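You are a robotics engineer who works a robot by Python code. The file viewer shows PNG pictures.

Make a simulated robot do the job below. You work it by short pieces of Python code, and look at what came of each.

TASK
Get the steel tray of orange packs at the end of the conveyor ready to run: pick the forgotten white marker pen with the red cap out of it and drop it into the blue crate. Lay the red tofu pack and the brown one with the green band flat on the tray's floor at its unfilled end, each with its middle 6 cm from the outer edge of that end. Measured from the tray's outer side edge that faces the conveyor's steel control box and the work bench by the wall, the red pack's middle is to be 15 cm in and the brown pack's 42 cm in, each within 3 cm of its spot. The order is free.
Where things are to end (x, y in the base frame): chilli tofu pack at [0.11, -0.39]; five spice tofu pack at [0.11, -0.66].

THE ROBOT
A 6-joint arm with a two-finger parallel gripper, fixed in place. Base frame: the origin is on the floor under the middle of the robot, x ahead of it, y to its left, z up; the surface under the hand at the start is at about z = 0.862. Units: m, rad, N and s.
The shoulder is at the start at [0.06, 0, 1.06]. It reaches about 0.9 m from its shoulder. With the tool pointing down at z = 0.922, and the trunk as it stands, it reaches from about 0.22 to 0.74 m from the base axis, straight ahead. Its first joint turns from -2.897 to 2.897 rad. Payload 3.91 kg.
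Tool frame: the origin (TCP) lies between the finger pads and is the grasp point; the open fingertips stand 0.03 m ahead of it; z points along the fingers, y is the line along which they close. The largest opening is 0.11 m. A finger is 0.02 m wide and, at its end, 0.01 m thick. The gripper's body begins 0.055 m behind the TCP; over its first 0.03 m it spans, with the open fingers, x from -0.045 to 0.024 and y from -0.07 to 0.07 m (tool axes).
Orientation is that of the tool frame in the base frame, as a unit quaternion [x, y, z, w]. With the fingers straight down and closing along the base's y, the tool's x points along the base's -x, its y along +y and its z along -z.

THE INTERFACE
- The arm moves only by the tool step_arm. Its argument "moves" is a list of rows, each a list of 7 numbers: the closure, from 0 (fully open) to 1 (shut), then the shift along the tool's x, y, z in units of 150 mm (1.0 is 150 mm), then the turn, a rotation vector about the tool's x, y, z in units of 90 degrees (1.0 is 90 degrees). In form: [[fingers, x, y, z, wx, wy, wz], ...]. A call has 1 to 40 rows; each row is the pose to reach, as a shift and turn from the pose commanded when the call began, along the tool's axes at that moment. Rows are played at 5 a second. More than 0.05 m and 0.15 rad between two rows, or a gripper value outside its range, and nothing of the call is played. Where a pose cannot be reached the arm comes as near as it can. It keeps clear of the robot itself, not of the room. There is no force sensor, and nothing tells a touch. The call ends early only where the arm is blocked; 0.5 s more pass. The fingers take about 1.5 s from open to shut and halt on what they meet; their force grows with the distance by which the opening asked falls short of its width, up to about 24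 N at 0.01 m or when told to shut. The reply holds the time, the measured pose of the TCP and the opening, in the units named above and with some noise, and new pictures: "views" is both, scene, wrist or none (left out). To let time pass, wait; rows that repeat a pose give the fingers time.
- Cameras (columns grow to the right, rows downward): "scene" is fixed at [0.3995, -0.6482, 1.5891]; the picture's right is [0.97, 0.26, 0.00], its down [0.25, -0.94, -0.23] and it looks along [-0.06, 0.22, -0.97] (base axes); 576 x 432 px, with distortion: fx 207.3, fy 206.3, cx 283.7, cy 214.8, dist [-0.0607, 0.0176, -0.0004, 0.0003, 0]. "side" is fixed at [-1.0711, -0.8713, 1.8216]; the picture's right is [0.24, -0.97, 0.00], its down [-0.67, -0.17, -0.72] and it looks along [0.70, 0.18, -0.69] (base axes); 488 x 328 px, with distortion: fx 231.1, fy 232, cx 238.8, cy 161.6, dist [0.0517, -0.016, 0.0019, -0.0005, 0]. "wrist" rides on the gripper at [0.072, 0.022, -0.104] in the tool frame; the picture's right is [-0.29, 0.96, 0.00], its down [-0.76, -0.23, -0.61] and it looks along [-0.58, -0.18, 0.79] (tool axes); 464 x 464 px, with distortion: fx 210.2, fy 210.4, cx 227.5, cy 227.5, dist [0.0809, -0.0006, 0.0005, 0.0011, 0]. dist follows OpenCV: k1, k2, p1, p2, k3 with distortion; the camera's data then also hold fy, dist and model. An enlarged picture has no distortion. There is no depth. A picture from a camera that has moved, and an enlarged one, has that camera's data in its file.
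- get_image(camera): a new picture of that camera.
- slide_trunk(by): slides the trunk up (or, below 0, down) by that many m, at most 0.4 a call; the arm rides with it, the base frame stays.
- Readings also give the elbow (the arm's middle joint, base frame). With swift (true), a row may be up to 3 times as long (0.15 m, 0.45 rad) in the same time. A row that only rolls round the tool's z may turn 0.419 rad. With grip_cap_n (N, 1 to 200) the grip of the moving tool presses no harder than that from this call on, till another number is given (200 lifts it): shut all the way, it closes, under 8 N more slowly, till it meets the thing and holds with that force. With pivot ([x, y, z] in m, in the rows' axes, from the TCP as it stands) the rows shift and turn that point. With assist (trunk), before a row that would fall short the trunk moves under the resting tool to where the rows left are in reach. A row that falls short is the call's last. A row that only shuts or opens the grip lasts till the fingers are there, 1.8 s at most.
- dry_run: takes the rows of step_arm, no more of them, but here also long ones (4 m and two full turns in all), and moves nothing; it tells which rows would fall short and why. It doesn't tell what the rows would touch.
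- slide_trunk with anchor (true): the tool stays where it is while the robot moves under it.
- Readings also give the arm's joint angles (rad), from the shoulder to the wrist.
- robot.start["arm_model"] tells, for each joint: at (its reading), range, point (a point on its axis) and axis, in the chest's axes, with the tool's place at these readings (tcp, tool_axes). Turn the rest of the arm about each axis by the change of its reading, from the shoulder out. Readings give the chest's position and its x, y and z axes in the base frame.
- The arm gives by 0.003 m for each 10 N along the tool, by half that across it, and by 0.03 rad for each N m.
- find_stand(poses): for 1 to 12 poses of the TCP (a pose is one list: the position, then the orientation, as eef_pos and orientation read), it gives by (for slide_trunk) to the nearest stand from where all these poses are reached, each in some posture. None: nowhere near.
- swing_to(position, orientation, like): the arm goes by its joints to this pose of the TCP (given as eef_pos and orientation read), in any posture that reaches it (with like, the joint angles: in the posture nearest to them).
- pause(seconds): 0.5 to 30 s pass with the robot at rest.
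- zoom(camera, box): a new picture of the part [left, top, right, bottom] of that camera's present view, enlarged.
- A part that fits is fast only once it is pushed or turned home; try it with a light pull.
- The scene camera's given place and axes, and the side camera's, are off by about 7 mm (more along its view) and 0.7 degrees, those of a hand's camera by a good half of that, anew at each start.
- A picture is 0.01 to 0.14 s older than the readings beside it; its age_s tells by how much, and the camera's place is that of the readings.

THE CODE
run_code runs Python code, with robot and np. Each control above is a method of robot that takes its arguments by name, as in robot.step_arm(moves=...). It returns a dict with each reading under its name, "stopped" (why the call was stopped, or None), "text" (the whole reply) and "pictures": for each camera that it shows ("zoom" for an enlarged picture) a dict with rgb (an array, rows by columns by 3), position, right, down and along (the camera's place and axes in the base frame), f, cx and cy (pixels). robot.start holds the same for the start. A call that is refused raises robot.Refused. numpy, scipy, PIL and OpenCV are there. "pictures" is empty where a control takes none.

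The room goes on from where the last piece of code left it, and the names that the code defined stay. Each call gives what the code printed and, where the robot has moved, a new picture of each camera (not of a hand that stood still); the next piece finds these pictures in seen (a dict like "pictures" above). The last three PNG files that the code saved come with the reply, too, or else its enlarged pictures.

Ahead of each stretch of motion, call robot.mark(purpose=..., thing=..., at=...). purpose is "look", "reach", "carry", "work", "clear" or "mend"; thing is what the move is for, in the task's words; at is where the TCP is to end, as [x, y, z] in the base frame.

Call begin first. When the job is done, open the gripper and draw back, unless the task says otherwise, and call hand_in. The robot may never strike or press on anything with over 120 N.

Request:
begin()

```text
The code runs in /workdir/runs/start0.
clock: 0.0
eef_pos: [-0.05, -0.321, 1.3183]
orientation: [0.0, 1.0, 0.0, 0.0]
gripper_width: 0.1099
joint angles: [1.897, 0.127, 0.0, 1.061, 0.0, 1.953, -1.897]
elbow: [0.0566, -0.0161, 1.4272]
trunk travel left (down, up): [-0.5, 0.09]
chest position: [0.0001, 0.0005, 1.0592]
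chest axes: [[1.0, -0.0004, 0.0005], [0.0004, 1.0, 0.0001], [-0.0005, -0.0001, 1.0]]
at 0 s; pictures: scene, wrist, side
```

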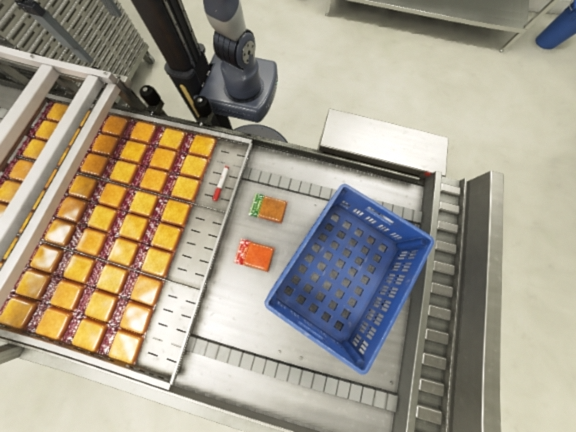

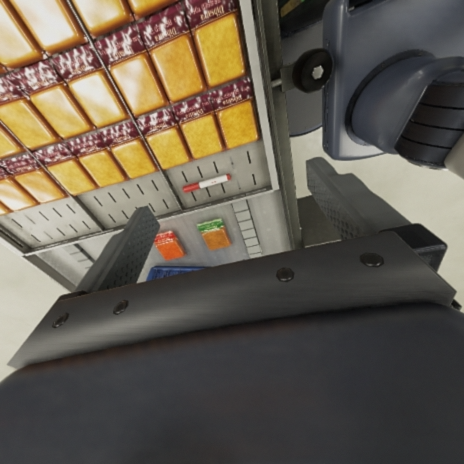

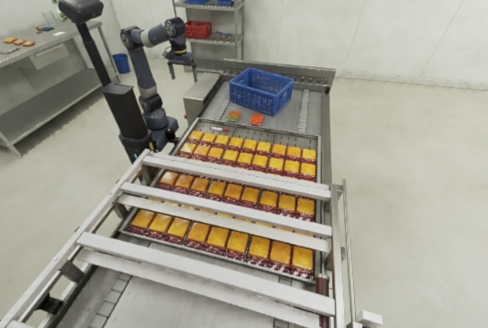

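```python
import json
print({k:(v if k not in('pictures',) else list(v.keys())) for k,v in robot.start.items()})
for c,p in robot.start['pictures'].items():
    print(c,{k:v for k,v in p.items() if k!='rgb'})
z1=robot.zoom(camera='scene',box=[180,130,300,290])
z2=robot.zoom(camera='wrist',box=[130,130,290,290])
z3=robot.zoom(camera='side',box=[170,50,350,170])
print({k:v for k,v in z1['pictures']['zoom'].items() if k!='rgb'}, z1['pictures']['zoom']['rgb'].shape)
print(z1['text'])
```

```text
{'stopped': None, 'text': 'clock: 0.0\neef_pos: [-0.05, -0.321, 1.3183]\norientation: [0.0, 1.0, 0.0, 0.0]\ngripper_width: 0.1099\njoint angles: [1.897, 0.127, 0.0, 1.061, 0.0, 1.953, -1.897]\nelbow: [0.0566, -0.0161, 1.4272]\ntrunk travel left (down, up): [-0.5, 0.09]\nchest position: [0.0001, 0.0005, 1.0592]\nchest axes: [[1.0, -0.0004, 0.0005], [0.0004, 1.0, 0.0001], [-0.0005, -0.0001, 1.0]]', 'clock': 0.0, 'eef_pos': [-0.05, -0.321, 1.3183], 'orientation': [0.0, 1.0, 0.0, 0.0], 'gripper_width': 0.1099, 'joint angles': [1.897, 0.127, 0.0, 1.061, 0.0, 1.953, -1.897], 'elbow': [0.0566, -0.0161, 1.4272], 'trunk travel left (down, up)': [-0.5, 0.09], 'chest position': [0.0001, 0.0005, 1.0592], 'chest axes': [[1.0, -0.0004, 0.0005], [0.0004, 1.0, 0.0001], [-0.0005, -0.0001, 1.0]], 'pictures': ['scene', 'wrist', 'side'], 'arm_model': {'at': [1.89805, 0.12723, 0.0, 1.06151, 0.0, 1.95285, -1.8977], 'range': [[-2.86234, 2.86234], [-1.46608, 2.05949], [0.0, 0.0], [0.03491, 2.6529], [-2.86234, 2.86234], [-2.00713, 2.00713], [-3.00197, 3.00197]], 'point': [[0.0604, 0.0001, -0.1655], [0.0605, 0.0001, 0.0001], [0.0561, -0.013, 0.1085], [0.0554, -0.0154, 0.365], [0.0198, -0.1205, 0.3773], [-0.0483, -0.3212, 0.4625], [-0.0484, -0.3212, 0.3925]], 'axis': [[-0.0005, -0.0001, -1.0], [0.947, -0.3214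, -0.0004], [0.0, 0.0, 0.0], [0.947, -0.3214, -0.0004], [-0.298, -0.8787, 0.373], [0.9469, -0.3214, -0.0005], [-0.0005, -0.0001, -1.0]], 'slides': [False, False, False, False, False, False, False], 'tcp': [-0.0484, -0.3212, 0.2575], 'tool_axes': [[-1.0, 0.0004, 0.0005], [0.0004, 1.0, -0.0001], [-0.0005, -0.0001, -1.0]]}}
scene {'position': array([ 0.3995, -0.6482,  1.5891]), 'right': array([0.966 , 0.2586, 0.    ]), 'down': array([ 0.2517, -0.9402, -0.2296]), 'along': array([-0.0594,  0.2218, -0.9733]), 'f': 207.3, 'cx': 283.7, 'cy': 214.8, 'fy': 206.3, 'dist': array([-0.0607,  0.0176, -0.0004,  0.0003,  0.    ]), 'model': 'radial', 'age_s': 0.129}
wrist {'position': array([-0.1215, -0.2995,  1.4213]), 'right': array([2.912e-01, 9.566e-01, 7.000e-04]), 'down': array([ 0.7597, -0.2317,  0.6077]), 'along': array([ 0.5814, -0.1765, -0.7942]), 'f': 210.2, 'cx': 227.5, 'cy': 227.5, 'fy': 210.4, 'dist': array([ 0.0809, -0.0006,  0.0005,  0.0011,  0.    ]), 'model': 'radial', 'age_s': 0.125}
side {'position': array([-1.0711, -0.8713,  1.8216]), 'right': array([ 0.2436, -0.9699,  0.    ]), 'down': array([-0.6728, -0.169 , -0.7203]), 'along': array([ 0.6986,  0.1754, -0.6937]), 'f': 231.1, 'cx': 238.8, 'cy': 161.6, 'fy': 232.0, 'dist': array([ 0.0517, -0.016 ,  0.0019, -0.0005,  0.    ]), 'model': 'radial', 'age_s': 0.111}
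{'position': array([ 0.3995, -0.6482,  1.5891]), 'right': array([0.966 , 0.2586, 0.    ]), 'down': array([ 0.2517, -0.9402, -0.2296]), 'along': array([-0.0594,  0.2218, -0.9733]), 'f': 548.3, 'cx': 406.5, 'cy': 230.5, 'age_s': 0.129} (435, 576, 3)
2.64 times; it has an f, cx and cy of its own
at 0 s; pictures: 002_zoom.png, 003_zoom.png, 004_zoom.png
```

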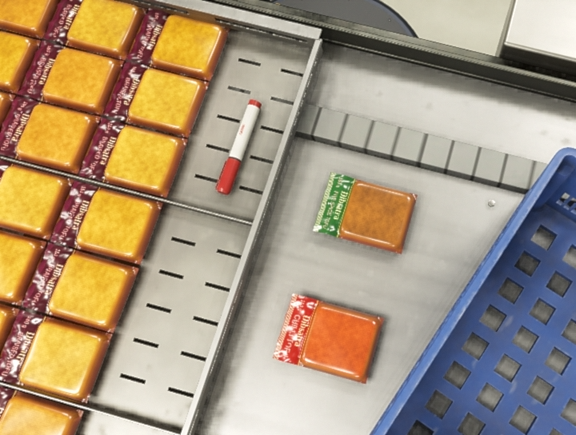

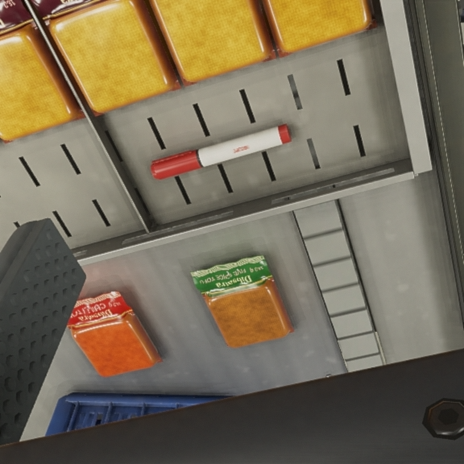

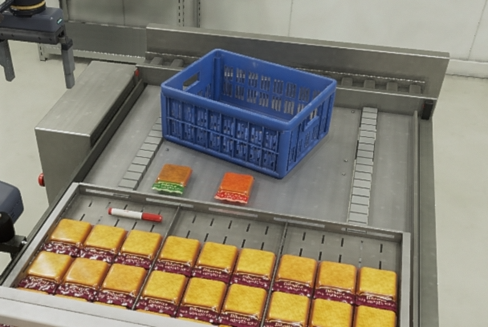

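```python
import cv2
from PIL import Image
from scipy.spatial.transform import Rotation as R
def ray(c,u,v):
    fx=c['f']; fy=c.get('fy',fx)
    if 'dist' in c and c['dist'] is not None:
        K=np.array([[fx,0,c['cx']],[0,fy,c['cy']],[0,0,1.]])
        x,y=cv2.undistortPoints(np.array([[[u,v]]],float),K,np.array(c['dist'],float))[0,0]
    else:
        x,y=(u-c['cx'])/fx,(v-c['cy'])/fy
    d=x*np.array(c['right'])+y*np.array(c['down'])+np.array(c['along'])
    return np.array(c['position'],float),d/np.linalg.norm(d)
def onz(c,u,v,z):
    o,d=ray(c,u,v); return o+d*(z-o[2])/d[2]
def proj(c,P):
    q=np.array(P,float)-c['position']; Z=q@c['along']; x=q@c['right']/Z; y=q@c['down']/Z
    if 'dist' in c and c['dist'] is not None:
        k1,k2,p1,p2,k3=c['dist']; r2=x*x+y*y; s=1+k1*r2+k2*r2*r2+k3*r2**3
        x,y=x*s+2*p1*x*y+p2*(r2+2*x*x), y*s+p1*(r2+2*y*y)+2*p2*x*y
    return np.array([c['f']*x+c['cx'],c.get('fy',c['f'])*y+c['cy']])
def tri(*obs):
    A=np.zeros((3,3));b=np.zeros(3);rs=[]
    for c,u,v in obs:
        o,d=ray(c,u,v);M=np.eye(3)-np.outer(d,d);A+=M;b+=M@o;rs.append((o,M))
    P=np.linalg.solve(A,b)
    return P.round(4),[round(float(np.linalg.norm(M@(P-o))),4) for o,M in rs]
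def Z(cam,box):
    return robot.zoom(camera=cam,box=box)['pictures']['zoom']
def save(c,name,s=2):
    im=Image.fromarray(c['rgb']); im=im.resize((im.width*s,im.height*s),Image.LANCZOS); im.save(name)
S1=z1['pictures']['zoom'];W1=z2['pictures']['zoom'];D1=z3['pictures']['zoom']
print('pen cap end',tri((S1,223,192),(W1,152,171),(D1,162,219)))
print('pen back end',tri((S1,256,101),(W1,291,132),(D1,109,211)))
print('green corner a',tri((S1,332,173),(W1,264,256)))
print('green corner b',tri((S1,314,231),(W1,191,272)))
print('tray corner',tri((S1,322,30),(W1,432,170),(D1,75,184)))
S2=Z('scene',[195,125,275,215]); S3=Z('scene',[215,180,305,280]); S4=Z('scene',[120,250,240,400])
```

```text
pen cap end (array([ 0.1107, -0.5031,  0.9011]), [0.0011, 0.013, 0.0124])
pen back end (array([ 0.1108, -0.3675,  0.9019]), [0.0021, 0.0133, 0.0121])
green corner a (array([ 0.2376, -0.4313,  0.8753]), [0.0027, 0.0027])
green corner b (array([ 0.2371, -0.5157,  0.872 ]), [0.0022, 0.0022])
tray corner (array([ 0.1734, -0.2545,  0.9235]), [0.0013, 0.0137, 0.0131])
at 0 s; pictures: 005_zoom.png, 006_zoom.png, 007_zoom.png
```

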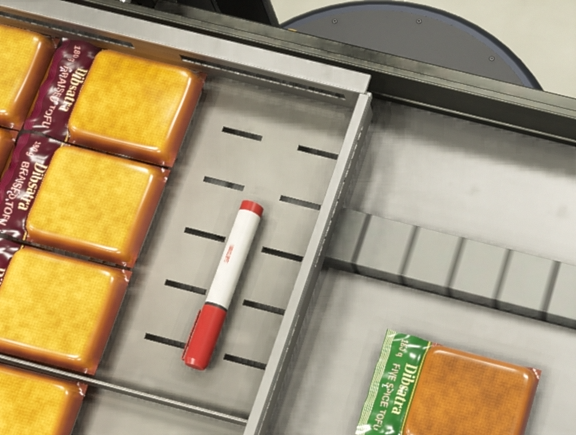

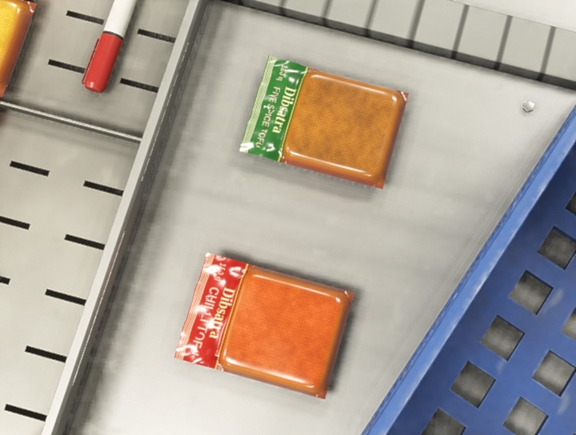

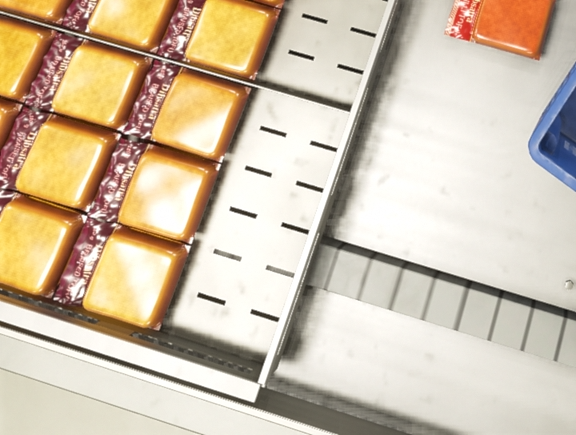

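```python
W2=Z('wrist',[165,140,285,220]); W3=Z('wrist',[145,205,245,270]); W4=Z('wrist',[0,170,170,290])
print('pen cap end',tri((S1,223,192),(W1,152,171)))
print('pen back end',tri((S1,256,101),(W1,291,132)))
print('tray corner',tri((S1,322,30),(W1,432,170)))
```

```text
pen cap end (array([ 0.1057, -0.4996,  0.8856]), [0.0008, 0.0008])
pen back end (array([ 0.1062, -0.3613,  0.8853]), [0.0016, 0.0016])
tray corner (array([ 0.17  , -0.2448,  0.9084]), [0.001, 0.001])
at 0 s; pictures: 008_zoom.png, 009_zoom.png, 010_zoom.png
```

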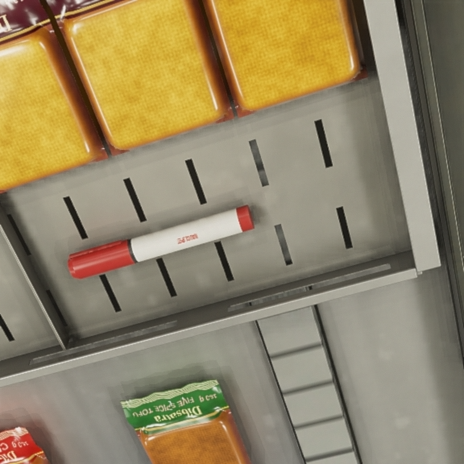

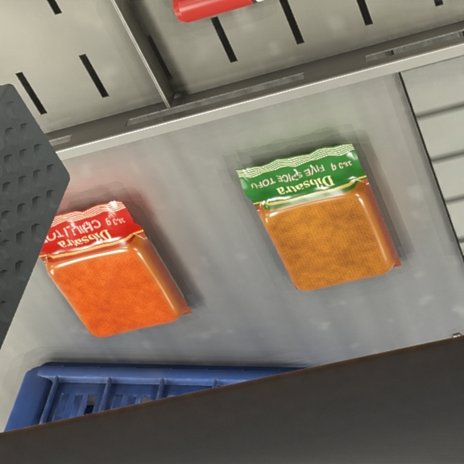

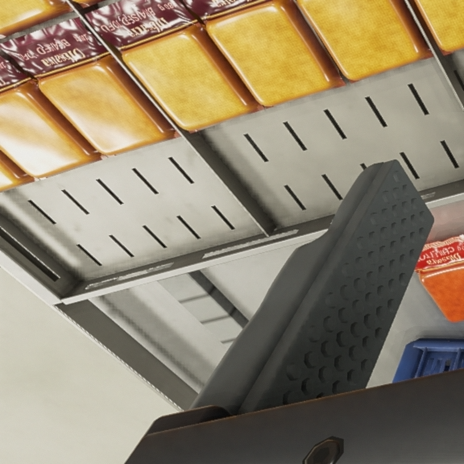

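```python
sl=[((222,130),(318,121)),((262,138),(329,166)),((204,180),(253,141)),((244,188),(266,185)),((185,230),(189,160)),((164,283),(127,179)),((145,337),(67,197)),((298,149),(339,207)),((280,199),(278,225)),((262,250),(218,243))]
for a,b in sl: print(tri((S2,*a),(W2,*b)))
print('pen',tri((S2,252,203),(W2,251,217)),tri((S2,194,368),(W2,69,266)), tri((S2,214,306),(W2,132,251)))
print('green', tri((S3,270,57),(W3,352,144)),tri((S3,240,152),(W3,237,171)),tri((S3,407,92),(W3,401,264)))
print('red',tri((S3,207,253),(W3,121,202)),tri((S3,355,293),(W3,191,311)))
print('corner',tri((S2,369,76),(W2,440,266)))
S5=Z('scene',[255,170,445,385]); D2=Z('side',[215,55,305,135]); D3=Z('side',[150,10,230,90])
```

```text
(array([ 0.0579, -0.3034,  0.8779]), [0.002, 0.002])
(array([ 0.0904, -0.3025,  0.877 ]), [0.0008, 0.0008])
(array([ 0.0582, -0.3483,  0.8769]), [0.0023, 0.0023])
(array([ 0.0907, -0.3475,  0.8767]), [0.0013, 0.0013])
(array([ 0.0581, -0.3933,  0.8769]), [0.0022, 0.0022])
(array([ 0.0578, -0.439 ,  0.877 ]), [0.003, 0.003])
(array([ 0.0581, -0.4842,  0.8756]), [0.0029, 0.0029])
(array([ 0.1213, -0.3031,  0.8758]), [0.0015, 0.0015])
(array([ 0.1214, -0.3481,  0.8759]), [0.0021, 0.0021])
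(array([ 0.1219, -0.3934,  0.8765]), [0.0023, 0.0023])
pen (array([ 0.1056, -0.3627,  0.8876]), [0.0012, 0.0012]) (array([ 0.1051, -0.5008,  0.8832]), [0.0014, 0.0014]) (array([ 0.1053, -0.4512,  0.8879]), [0.0014, 0.0014])
green (array([ 0.237 , -0.4315,  0.8758]), [0.0021, 0.0021]) (array([ 0.2368, -0.5161,  0.8732]), [0.0028, 0.0028]) (array([ 0.3561, -0.4307,  0.8706]), [0.0011, 0.0011])
red (array([ 0.2366, -0.6034,  0.8762]), [0.0026, 0.0026]) (array([ 0.3587, -0.6037,  0.8668]), [0.0014, 0.0014])
corner (array([ 0.1686, -0.2454,  0.91  ]), [0.0011, 0.0011])
at 0 s; pictures: 011_zoom.png, 012_zoom.png, 013_zoom.png
```

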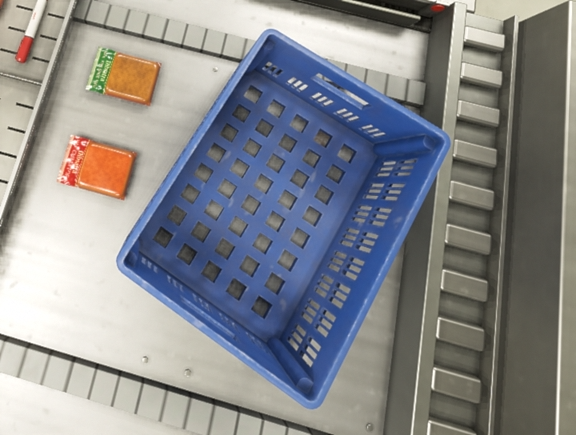

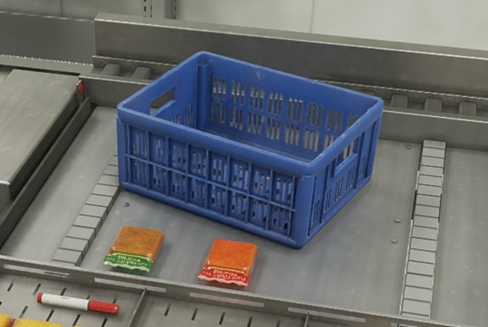

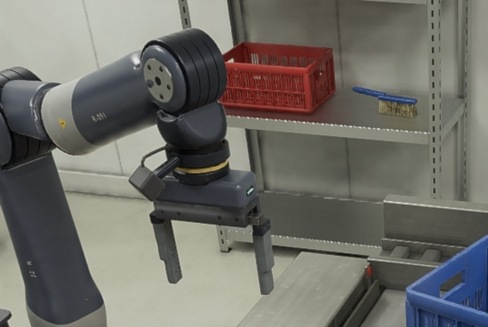

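```python
for p in [(203,76),(168,170),(130,268),(100,375)]: print('orange',onz(S2,*p,0.879).round(4))
print('orange tri',tri((S2,203,76),(W2,365,76)),tri((S2,168,170),(W2,237,114)),tri((S2,130,268),(W2,108,157)))
for p in [(368,93),(360,93),(262,435),(245,435),(369,76),(367,90)]: print('rim',onz(S2,*p,0.908).round(4))
for n,ps in dict(green=[(270,57),(240,152),(408,92),(383,188),(299,66),(282,163)],red=[(207,253),(175,355),(355,293),(325,398),(246,265),(218,368)]).items():
    for p in ps: print(n,onz(S3,*p,0.872).round(4))
cs=[(272,28),(450,135),(315,408),(116,262)]; ds=[(202,52),(384,100),(308,167),(117,107)]
for a,b in zip([(272,28),(450,135),(315,408),(116,262)],[(117,107),(202,52),(384,100),(308,167)]): print('crate',tri((S5,*a),(D2,*b)))
# rectified top view from the scene camera
def ortho(c,x0,x1,y0,y1,z,s=2500):
    xs=np.arange(x0,x1,1/s); ys=np.arange(y1,y0,-1/s)
    X,Y=np.meshgrid(xs,ys); P=np.stack([X,Y,np.full_like(X,z)],-1)-c['position']
    Zc=P@c['along']; x=P@c['right']/Zc; y=P@c['down']/Zc
    if 'dist' in c:
        k1,k2,p1,p2,k3=c['dist']; r2=x*x+y*y; sc=1+k1*r2+k2*r2*r2
        x,y=x*sc+2*p1*x*y+p2*(r2+2*x*x), y*sc+p1*(r2+2*y*y)+2*p2*x*y
    im=cv2.remap(np.ascontiguousarray(c['rgb']),(c['f']*x+c['cx']).astype('f4'),(c.get('fy',c['f'])*y+c['cy']).astype('f4'),cv2.INTER_CUBIC)
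    for gx in np.arange(np.ceil(x0/.05)*.05,x1,.05):
        u=int(round((gx-x0)*s)); cv2.line(im,(u,0),(u,14),(0,255,255),1); cv2.putText(im,'%.2f'%gx,(u+2,26),0,.4,(0,0,255),1)
        for gy in np.arange(np.ceil(y0/.05)*.05,y1,.05):
            v=int(round((y1-gy)*s)); cv2.drawMarker(im,(u,v),(0,255,255),cv2.MARKER_CROSS,7,1)
    for gy in np.arange(np.ceil(y0/.05)*.05,y1,.05):
        v=int(round((y1-gy)*s)); cv2.putText(im,'%.2f'%gy,(2,v-3),0,.4,(0,0,255),1)
    return im
Image.fromarray(ortho(S1,-0.05,0.42,-0.75,-0.22,0.876,1800)).save('o1.png')
Image.fromarray(ortho(W1,-0.05,0.42,-0.75,-0.22,0.876,1800)).save('o2.png')
```

```text
orange [ 0.0266 -0.2634  0.879 ]
orange [ 0.0275 -0.3504  0.879 ]
orange [ 0.0273 -0.4371  0.879 ]
orange [ 0.0355 -0.5248  0.879 ]
orange tri (array([ 0.0347, -0.2691,  0.893 ]), [0.0019, 0.0019]) (array([ 0.0343, -0.3524,  0.8894]), [0.0027, 0.0027]) (array([ 0.0357, -0.4401,  0.8932]), [0.0015, 0.0015])
rim [ 0.1712 -0.2599  0.908 ]
rim [ 0.1651 -0.2615  0.908 ]
rim [ 0.1783 -0.5419  0.908 ]
rim [ 0.1666 -0.5451  0.908 ]
rim [ 0.1675 -0.2454  0.908 ]
rim [ 0.1696 -0.2576  0.908 ]
green [ 0.2351 -0.4322  0.872 ]
green [ 0.2351 -0.5182  0.872 ]
green [ 0.3565 -0.4319  0.872 ]
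green [ 0.3576 -0.5169  0.872 ]
green [ 0.2612 -0.4336  0.872 ]
green [ 0.2714 -0.5182  0.872 ]
red [ 0.2341 -0.6053  0.872 ]
red [ 0.2343 -0.6884  0.872 ]
red [ 0.3582 -0.6052  0.872 ]
red [ 0.3573 -0.6892  0.872 ]
red [ 0.2674 -0.6064  0.872 ]
red [ 0.27   -0.6891  0.872 ]
crate (array([ 0.5067, -0.3999,  1.0582]), [0.0023, 0.0023])
crate (array([ 0.7581, -0.4962,  1.0684]), [0.007, 0.007])
crate (array([ 0.6502, -0.8552,  1.0536]), [0.009, 0.009])
crate (array([ 0.3795, -0.7581,  1.0521]), [0.0041, 0.0041])
at 0 s; pictures: o1.png, o2.png
```

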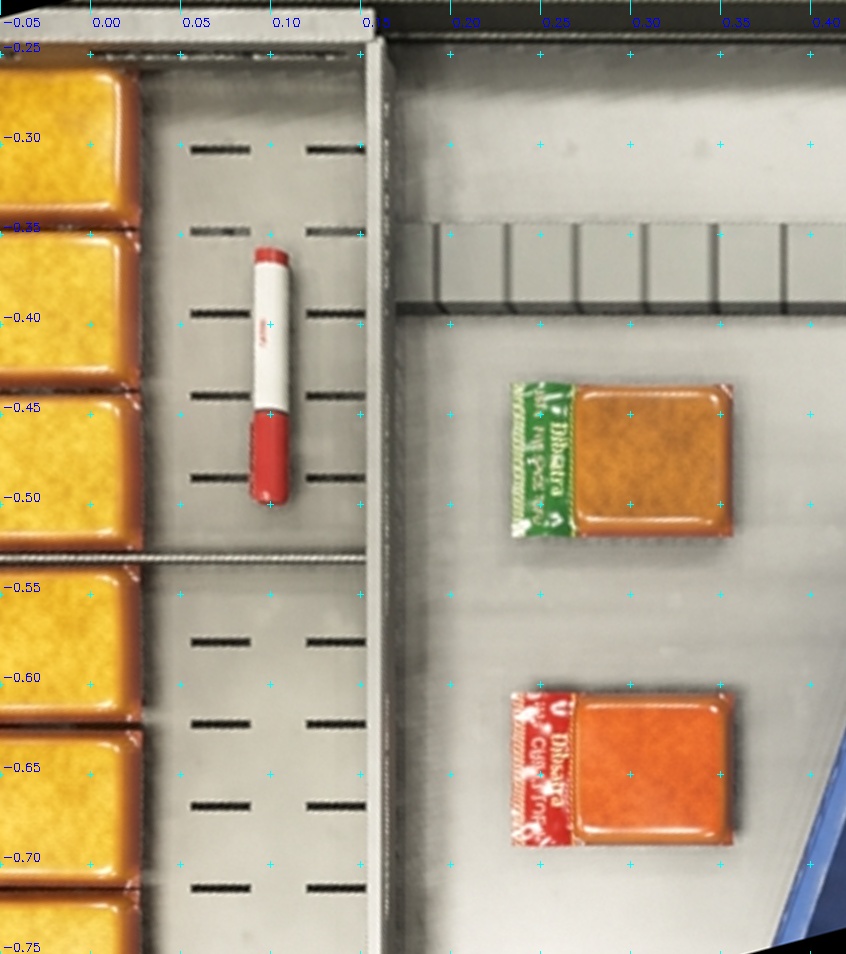

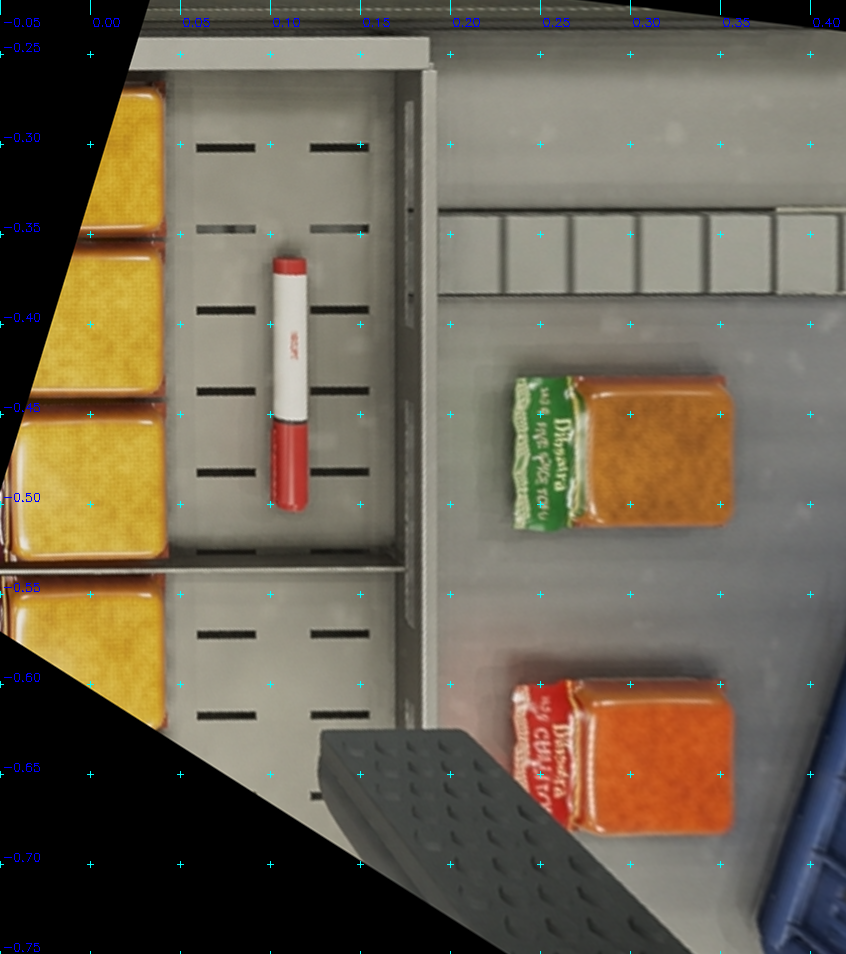

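```python
AM=robot.start['arm_model']
R0=R.from_quat([0,1,0,0])
def ori(yaw=0,lean=0,lean_az=0):
    # yaw about base z (deg); the fingers lean by `lean` deg toward the azimuth lean_az
    a=np.radians(lean_az); ax=np.array([np.sin(a),-np.cos(a),0])
    return R.from_rotvec(ax*np.radians(lean))*R.from_euler('z',yaw,degrees=True)*R0
print(ori(0,20,0).apply([0,0,1]))
def fk(q,chest=(0,0.0005,1.0592),allp=False):
    Rm=np.eye(3); t=np.zeros(3); pts=[]
    for i in range(7):
        p=np.array(AM['point'][i]); pts.append(Rm@p+t+chest)
        if i==2: continue
        ax=np.array(AM['axis'][i]); ax/=np.linalg.norm(ax)
        Ri=R.from_rotvec(ax*(q[i]-AM['at'][i])).as_matrix()
        t=t+Rm@(p-Ri@p); Rm=Rm@Ri
    P=Rm@np.array(AM['tcp'])+t+chest; Q=R.from_matrix(Rm@np.array(AM['tool_axes']).T)
    return (P,Q,pts) if allp else (P,Q)
from scipy.optimize import least_squares
idx=[0,1,3,4,5,6]; rg=np.array(AM['range'])[idx]
def ik(P,Q,q0=None,chest=(0,0.0005,1.0592)):
    q0=np.array(AM['at'] if q0 is None else q0)
    def f(x):
        q=np.zeros(7); q[idx]=x; p,r=fk(q,chest); return np.r_[p-P,0.3*(r*Q.inv()).as_rotvec()]
    s=least_squares(f,np.clip(q0[idx],rg[:,0]+1e-4,rg[:,1]-1e-4),bounds=(rg[:,0],rg[:,1])); q=np.zeros(7); q[idx]=s.x
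    return q.round(3),round(float(np.linalg.norm(s.fun)),4)
tests=dict(pen=([0.1055,-0.4315,0.909],ori(-90)),red0=([0.313,-0.647,0.895],ori(0)),red10=([0.308,-0.647,0.895],ori(0,10,0)),redup=([0.313,-0.647,0.97],ori(0)),
 brown=([0.313,-0.474,0.895],ori(0)),spot1=([0.118,-0.39,0.909],ori(0)),spot2=([0.118,-0.66,0.909],ori(0)),spot2up=([0.118,-0.66,0.98],ori(0)),
 crate=([0.55,-0.57,1.0],ori(-50,25,-50)),crateup=([0.50,-0.52,1.13],ori(-50,25,-50)))
for n,(P,Q) in tests.items():
    print(n,ik(np.array(P),Q),robot.find_stand(poses=[list(P)+list(Q.as_quat())])['text'])
print('screw',tri((S3,528,105),(W3,457,337)))
S6=Z('scene',[0,40,160,200]); D4=Z('side',[120,120,360,280])
```

```text
[ 0.34202014  0.         -0.93969262]
pen (array([1.467e+00, 6.790e-01, 0.000e+00, 1.627e+00, 1.000e-03, 8.360e-01,
       1.030e-01]), 0.0) by: 0.0
red0 (array([ 1.199e+00,  1.466e+00,  0.000e+00,  9.700e-02,  1.000e-03,
        1.579e+00, -1.199e+00]), 0.0) by: None
red10 (array([ 1.255,  1.367,  0.   ,  0.309,  0.168,  1.412, -1.277]), 0.0) by: None
redup (array([ 1.199e+00,  1.389e+00,  0.000e+00,  3.500e-02,  1.000e-03,
        1.709e+00, -1.199e+00]), 0.0048) by: None
brown (array([ 1.082e+00,  9.140e-01,  0.000e+00,  1.222e+00,  1.000e-03,
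        1.005e+00, -1.082e+00]), 0.0) by: 0.0
spot1 (array([ 1.425e+00,  6.050e-01,  0.000e+00,  1.766e+00,  1.000e-03,
        7.710e-01, -1.425e+00]), 0.0) by: 0.0
spot2 (array([ 1.484e+00,  1.257e+00,  0.000e+00,  4.830e-01,  1.000e-03,
        1.401e+00, -1.484e+00]), 0.0) by: None
spot2up (array([ 1.484e+00,  1.196e+00,  0.000e+00,  3.920e-01,  1.000e-03,
        1.554e+00, -1.484e+00]), 0.0) by: None
crate (array([ 0.86 ,  1.205,  0.   ,  0.37 , -0.005,  1.13 ,  0.013]), 0.0) by: None
crateup (array([ 8.690e-01,  8.640e-01,  0.000e+00,  6.260e-01, -1.000e-03,
        1.215e+00,  3.000e-03]), 0.0) by: 0.0
screw (array([ 0.4581, -0.4119,  0.8575]), [0.0003, 0.0003])
at 0 s; pictures: scene, wrist, side, 024_zoom.png, 025_zoom.png
```

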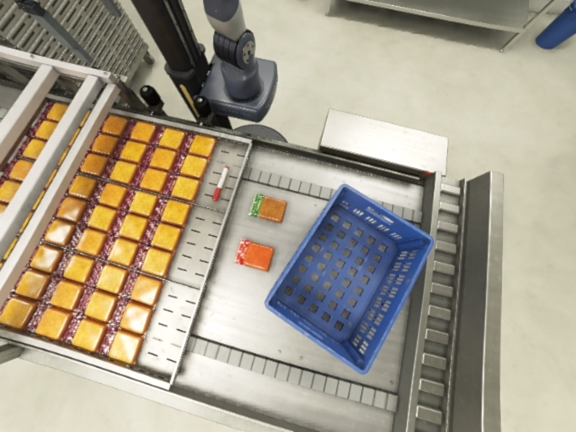

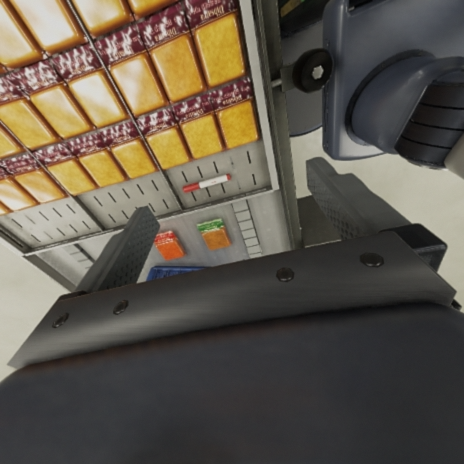

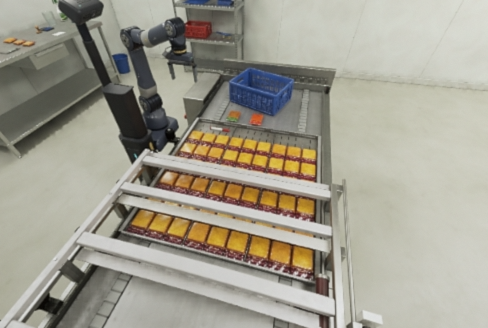

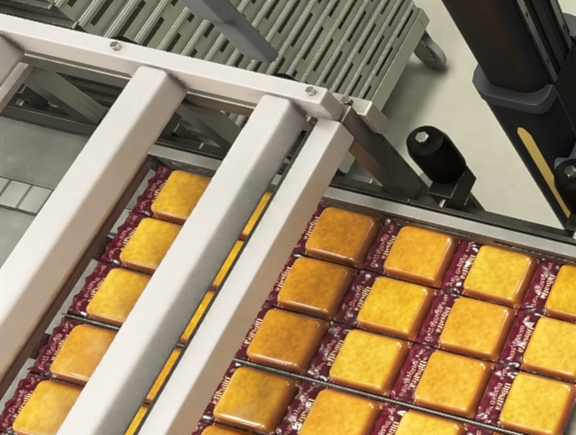

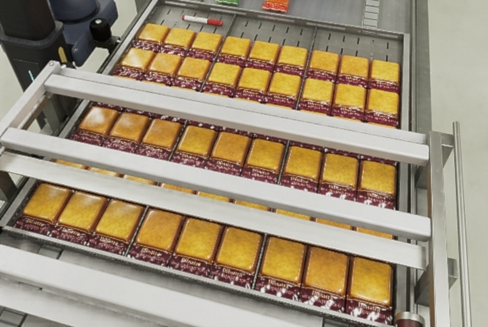

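```python
cmdP=np.array(robot.start['eef_pos'],float); cmdQ=R.from_quat(robot.start['orientation'])
def row(P,Q,c,P0=None,Q0=None):
    P0=cmdP if P0 is None else P0; Q0=cmdQ if Q0 is None else Q0
    return [float(c)]+[float(v) for v in Q0.inv().apply(np.array(P)-P0)/0.15]+[float(v) for v in (Q0.inv()*Q).as_rotvec()/(np.pi/2)]
for n in ['red0','red10','spot2','spot2up','crate']:
    P,Q=tests[n]
    print(n,robot.dry_run(moves=[row([0.2,-0.5,1.1],Q,0),row(P,Q,0)])['text'],'\n')
print('bar',tri((S6,345,122),(D4,47,70)))
```

```text
red0 every row is in reach 

red10 every row is in reach 

spot2 every row is in reach 

spot2up every row is in reach 

crate every row is in reach 

bar (array([-0.332 , -0.1969,  1.02  ]), [0.0133, 0.0133])
at 0 s; pictures: scene, wrist, side
```

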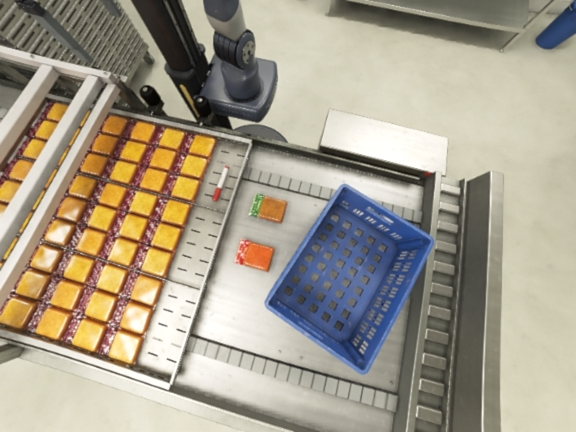

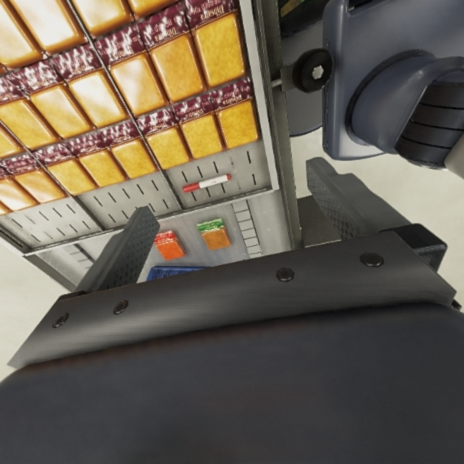

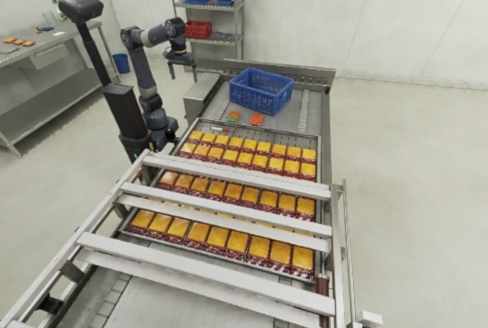

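```python
from scipy.spatial.transform import Slerp
cmdC=0.0
def cl(w): return float(np.clip(1-w/0.11,0,1))
def plan(wps,vmax=0.042,wmax=0.13,blend=0.04,ramp=3,vend=None):
    """wps: list of (P,Q,closure). Polyline with rounded corners, eased start and end."""
    Ps=[cmdP]+[np.array(w[0],float) for w in wps]; Qs=[cmdQ]+[w[1] for w in wps]; Cs=[cmdC]+[w[2] for w in wps]
    L=[max(np.linalg.norm(Ps[i+1]-Ps[i]),(Qs[i].inv()*Qs[i+1]).magnitude()*vmax/wmax,1e-4) for i in range(len(wps))]
    S=np.r_[0,np.cumsum(L)]; T=S[-1]
    sl=Slerp(S,R.concatenate(Qs)); Pa=np.array(Ps)
    lin=lambda s:np.array([np.interp(s,S,Pa[:,k]) for k in range(3)])
    def pos(s):
        for i in range(1,len(S)-1):
            b=min(blend,L[i-1]/2,L[i]/2)
            if abs(s-S[i])<b:
                t=(s-S[i]+b)/(2*b); return (1-t)**2*lin(S[i]-b)+2*t*(1-t)*Pa[i]+t*t*lin(S[i]+b)
        return lin(s)
    n=2
    while True:
        k=np.arange(n)+0.5; w=np.minimum(1,np.minimum(k/ramp,(n-k)/(vend or ramp)))
        if w.sum()*vmax>=T: break
        n+=1
    ss=np.clip(np.cumsum(w)/w.sum()*T,0,T)
    return [(pos(s),sl(s),float(np.interp(s,S,Cs))) for s in ss]
def play(path,**kw):
    global cmdP,cmdQ,cmdC,last
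    rows=[row(*p) for p in path]
    last=robot.step_arm(moves=rows,**kw)
    cmdP,cmdQ,cmdC=np.array(path[-1][0]),path[-1][1],path[-1][2]
    print(len(rows),'rows; stopped',last['stopped'],'pos',last['eef_pos'],'err',(np.array(last['eef_pos'])-cmdP).round(4),'rot err',(R.from_quat(last['orientation'])*cmdQ.inv()).as_rotvec().round(4),'w',last['gripper_width'],'q',last['joint angles'],'chest',last['chest position'],'t',last['clock'])
    return last
def dry(path): print(robot.dry_run(moves=[row(*p) for p in path])['text'])
hov=[0.1055,-0.4315,0.985]
path=plan([([0.1055,-0.4315,1.05],ori(-90),cl(0.055)),(hov,ori(-90),cl(0.055))],blend=0.05)
dry(path)
robot.mark(purpose='reach',thing='white marker pen with the red cap',at=[0.1055,-0.4315,0.909])
r=play(path,views='both')
Wp=r['pictures']['wrist']; print({k:v for k,v in Wp.items() if k!='rgb'})
Wp1=Z('wrist',[100,60,380,340]); save(Wp1,'a.png')
```

```text
every row is in reach
17 rows; stopped None pos [0.1059, -0.4324, 0.9834] err [ 0.0004 -0.0009 -0.0016] rot err [-0.0014  0.0014  0.0014] w 0.0549 q [1.463, 0.541, 0.0, 1.573, -0.002, 1.025, 0.11] chest [0.0004, 0.0, 1.0592] t 3.9
{'position': array([ 0.1277, -0.3596,  1.0869]), 'right': array([ 9.568e-01, -2.906e-01, -6.000e-04]), 'down': array([-0.2303, -0.7592,  0.6088]), 'along': array([-0.1774, -0.5824, -0.7933]), 'f': 210.2, 'cx': 227.5, 'cy': 227.5, 'fy': 210.4, 'dist': array([ 0.0809, -0.0006,  0.0005,  0.0011,  0.    ]), 'model': 'radial', 'age_s': 0.117}
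at 4 s; pictures: scene, wrist, side, a.png
```

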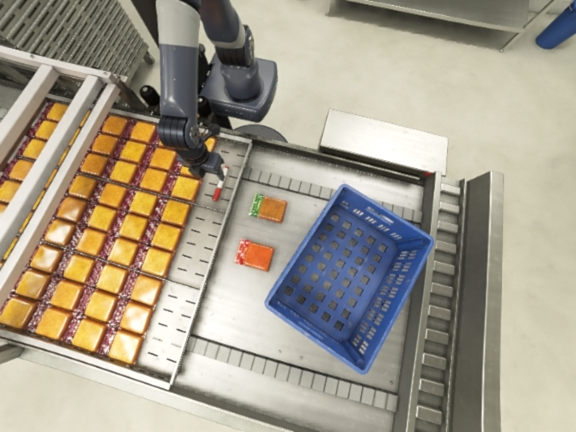

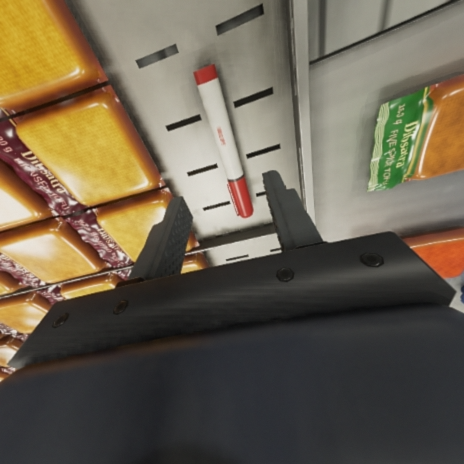

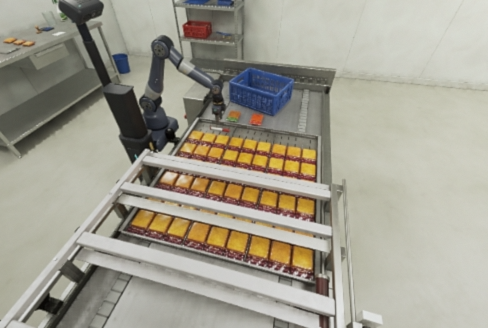

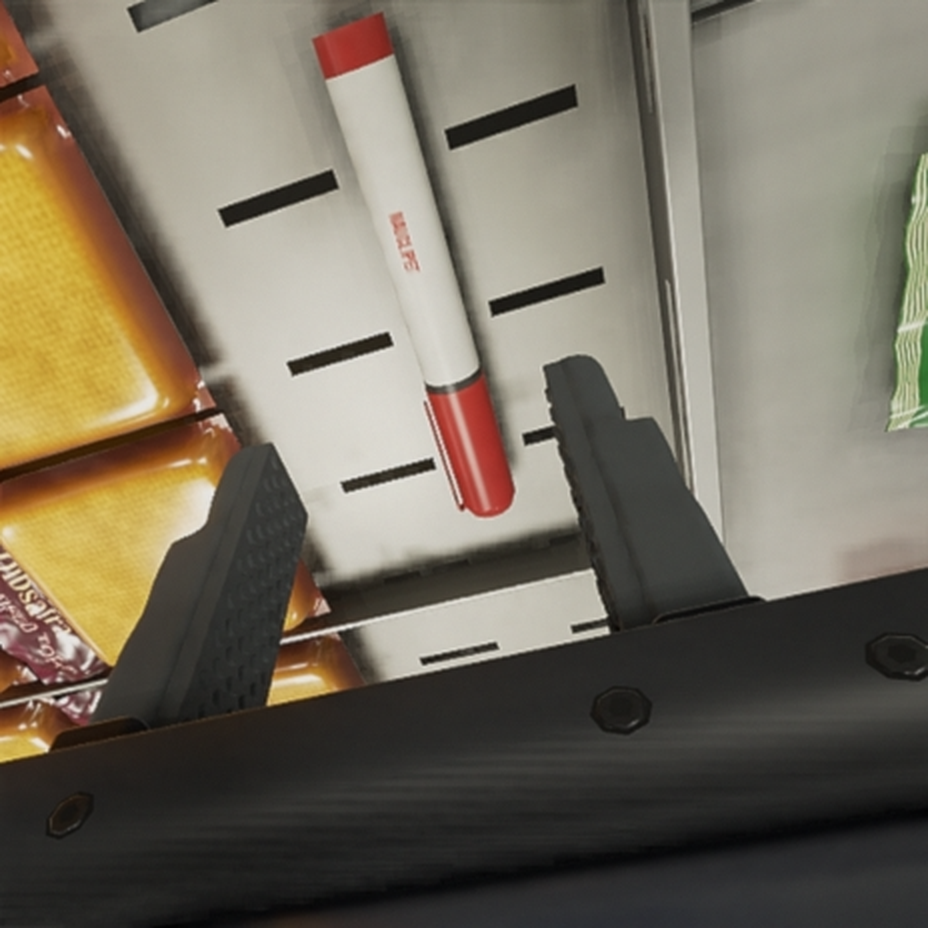

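```python
def h(u,v): return ((u-0.5)/2,(v-0.5)/2)
def dark_ends(c,a,b):
    # refine a slot's two ends from the dark blob
    g=c['rgb'].astype(float).mean(2); a=np.array(a,float); b=np.array(b,float); d=(b-a)/np.linalg.norm(b-a); n=np.array([-d[1],d[0]])
    yy,xx=np.mgrid[:g.shape[0],:g.shape[1]]; s=(xx-a[0])*d[0]+(yy-a[1])*d[1]; t=(xx-a[0])*n[0]+(yy-a[1])*n[1]; Ln=np.linalg.norm(b-a)
    m=(s>-4)&(s<Ln+4)&(abs(t)<9)
    bg=np.percentile(g[m],75); fg=np.percentile(g[m],3); w=np.clip((bg-g-0.25*(bg-fg))/(0.5*(bg-fg)),0,1)*m
    return ((w*xx).sum()/w.sum(),(w*yy).sum()/w.sum())
obs=[] # (cam kind, cam dict, point id, u, v)
def add(kind,c,pid,uv): obs.append((kind,c,pid,uv[0],uv[1]))
sS={'L1':((222,130),(262,138)),'L3':((185,230),(224,238)),'L4':((164,283),(206,292)),'L5':((145,337),(183,346)),'R1':((298,149),(336,157))}
sW={'L1':((318,121),(329,166)),'L3':((189,160),(203,204)),'L4':((127,179),(143,221)),'L5':((67,197),(85,238)),'R1':((339,207),(349,248)),'R3':((218,243),(231,280)),'R4':((159,259),(175,296))}
sP={'L3':(h(222,218),h(337,179)),'L4':(h(290,369),h(391,340)),'L5':(h(343,486),h(433,464)),'R3':(h(448,140),h(577,95)),'R4':(h(491,308),h(604,275))}
for k in ['L1','L3','L4']: add('s',S2,k,dark_ends(S2,*sS[k]))
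for k in ['L1','L3','L4','L5']: add('w',W2,k,dark_ends(W2,*sW[k]))
for k in ['L3','L4','L5']: add('w',Wp1,k,dark_ends(Wp1,*sP[k]))
for k,a,b,c_ in [('R3e',(231,280),h(577,95),None),('R4e',(175,296),h(604,275),None),('L5a',(67,197),h(343,486),(145,337))]:
    add('w',W2,k,a); add('w',Wp1,k,b)
    if c_: add('s',S2,k,c_)
add('s',S2,'R3a',(262,250)); add('w',Wp1,'R3a',h(448,140)); add('s',S2,'R4a',(244,303)); add('w',Wp1,'R4a',h(491,308))
add('s',S3,'g1',(270,57)); add('w',W3,'g1',(352,144)); add('s',S3,'g2',(240,152)); add('w',W3,'g2',(237,171)); add('w',Wp1,'g2',h(888,431))
add('s',S3,'screw',(528,105)); add('w',W3,'screw',(457,337)); add('s',S3,'r1',(207,253)); add('w',W3,'r1',(121,202)); add('s',S2,'corner',(369,76)); add('w',W2,'corner',(440,266))
def corr(c,x):
    B=np.array([c['right'],c['down'],c['along']]).T; B2=B@R.from_rotvec(x[3:]).as_matrix(); d=dict(c)
    d['position']=c['position']+B@x[:3]; d['right'],d['down'],d['along']=B2.T; return d
def BA():
    ids=sorted({o[2] for o in obs}); P0=np.array([tri(*[(o[1],o[3],o[4]) for o in obs if o[2]==i])[0] for i in ids])
    def f(x):
        X={'w':x[:6],'s':x[6:12]}; P=x[12:].reshape(-1,3); r=[]
        for k,c,pid,u,v in obs:
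            cc=corr(c,X[k]); p=P[ids.index(pid)]; dist=np.linalg.norm(p-cc['position'])
            r+=list((proj(cc,p)-[u,v])/c['f']*dist/0.0008)
        return np.r_[r,x[:3]/0.003,x[3:6]/0.005,x[6:9]/0.006,x[9:12]/0.009]
    s=least_squares(f,np.r_[np.zeros(12),P0.ravel()],x_scale=0.01); cov=np.linalg.inv(s.jac.T@s.jac); sd=np.sqrt(np.diag(cov))
    print('wrist',s.x[:6].round(4),'scene',s.x[6:12].round(4),'rms',np.sqrt(np.mean(s.fun[:-12]**2)).round(2))
    for j,i in enumerate(ids): print(i,s.x[12+3*j:15+3*j].round(4),sd[12+3*j:15+3*j].round(4))
    return s.x[:6],s.x[6:12]
XW,XS=BA()
for k in ['L3','L4','L5']: print(k,tri((W2,*dark_ends(W2,*sW[k])),(Wp1,*dark_ends(Wp1,*sP[k]))))
c=corr(Wp1,XW)
for p in [h(361,66),h(453,387),h(489,505)]: print('pen',onz(c,*p,0.885).round(4),onz(Wp1,*p,0.885).round(4))
for p in [h(272,444),h(308,515),h(544,367),h(590,356)]: print('tip',onz(c,*p,0.9534).round(4),onz(Wp1,*p,0.9534).round(4))
```

```text
wrist [ 0.0012  0.0017 -0.0007 -0.0036  0.0002  0.0011] scene [ 0.0025 -0.0028  0.0072  0.0024  0.0012  0.    ] rms 0.33
L1 [ 0.0778 -0.301   0.8795] [0.0013 0.0013 0.0039]
L3 [ 0.0783 -0.3909  0.8789] [0.0011 0.0011 0.0037]
L4 [ 0.0783 -0.436   0.879 ] [0.0011 0.0011 0.0036]
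L5 [ 0.0785 -0.4816  0.8782] [0.0012 0.0014 0.0037]
L5a [ 0.0624 -0.4813  0.8782] [0.0011 0.0012 0.0035]
R3a [ 0.1253 -0.3911  0.8778] [0.0013 0.0012 0.0041]
R3e [ 0.1587 -0.3911  0.8771] [0.0017 0.0014 0.0051]
R4a [ 0.1256 -0.4362  0.8777] [0.0013 0.0013 0.0038]
R4e [ 0.1582 -0.4357  0.8794] [0.0017 0.0016 0.0049]
corner [ 0.1726 -0.244   0.912 ] [0.0017 0.0015 0.0039]
g1 [ 0.2402 -0.4293  0.8801] [0.0017 0.0015 0.0038]
g2 [ 0.2399 -0.5131  0.8782] [0.0017 0.0016 0.0035]
r1 [ 0.2395 -0.5994  0.8814] [0.0018 0.0018 0.0038]
screw [ 0.4584 -0.4101  0.8647] [0.0027 0.0022 0.0043]
L3 (array([ 0.0763, -0.3912,  0.8722]), [0.0016, 0.0016])
L4 (array([ 0.0764, -0.4372,  0.8716]), [0.0012, 0.0012])
L5 (array([ 0.0767, -0.4832,  0.8713]), [0.0007, 0.0007])
pen [ 0.11   -0.3694  0.885 ] [ 0.1093 -0.3674  0.885 ]
pen [ 0.1088 -0.4538  0.885 ] [ 0.1082 -0.451   0.885 ]
pen [ 0.1089 -0.4989  0.885 ] [ 0.1083 -0.4956  0.885 ]
tip [ 0.0752 -0.4239  0.9534] [ 0.0751 -0.4214  0.9534]
tip [ 0.0754 -0.4431  0.9534] [ 0.0753 -0.4403  0.9534]
tip [ 0.1338 -0.4237  0.9534] [ 0.1329 -0.4211  0.9534]
tip [ 0.1429 -0.424   0.9534] [ 0.1419 -0.4215  0.9534]
at 4 s; pictures: none, as the robot has not moved
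```

```python
g=[0.1085,-0.433,0.9105]
robot.mark(purpose='reach',thing='white marker pen with the red cap',at=g)
path=plan([(g,ori(-90),cl(0.045))],vmax=0.03,ramp=1.5,vend=2.5)
path.append((np.array(g),ori(-90),1.0))
r=play(path,views='both',grip_cap_n=15)
Wq=Z('wrist',[120,100,340,320]); save(Wq,'a.png')
```

```text
6 rows; stopped None pos [0.1083, -0.4341, 0.9085] err [-0.0002 -0.0011 -0.002 ] rot err [ 0.0028  0.     -0.0028] w 0.0159 q [1.459, 0.682, 0.0, 1.62, 0.0, 0.843, 0.112] chest [-0.0002, -0.001, 1.0603] t 6.7
at 7 s; pictures: scene, wrist, side, a.png
```

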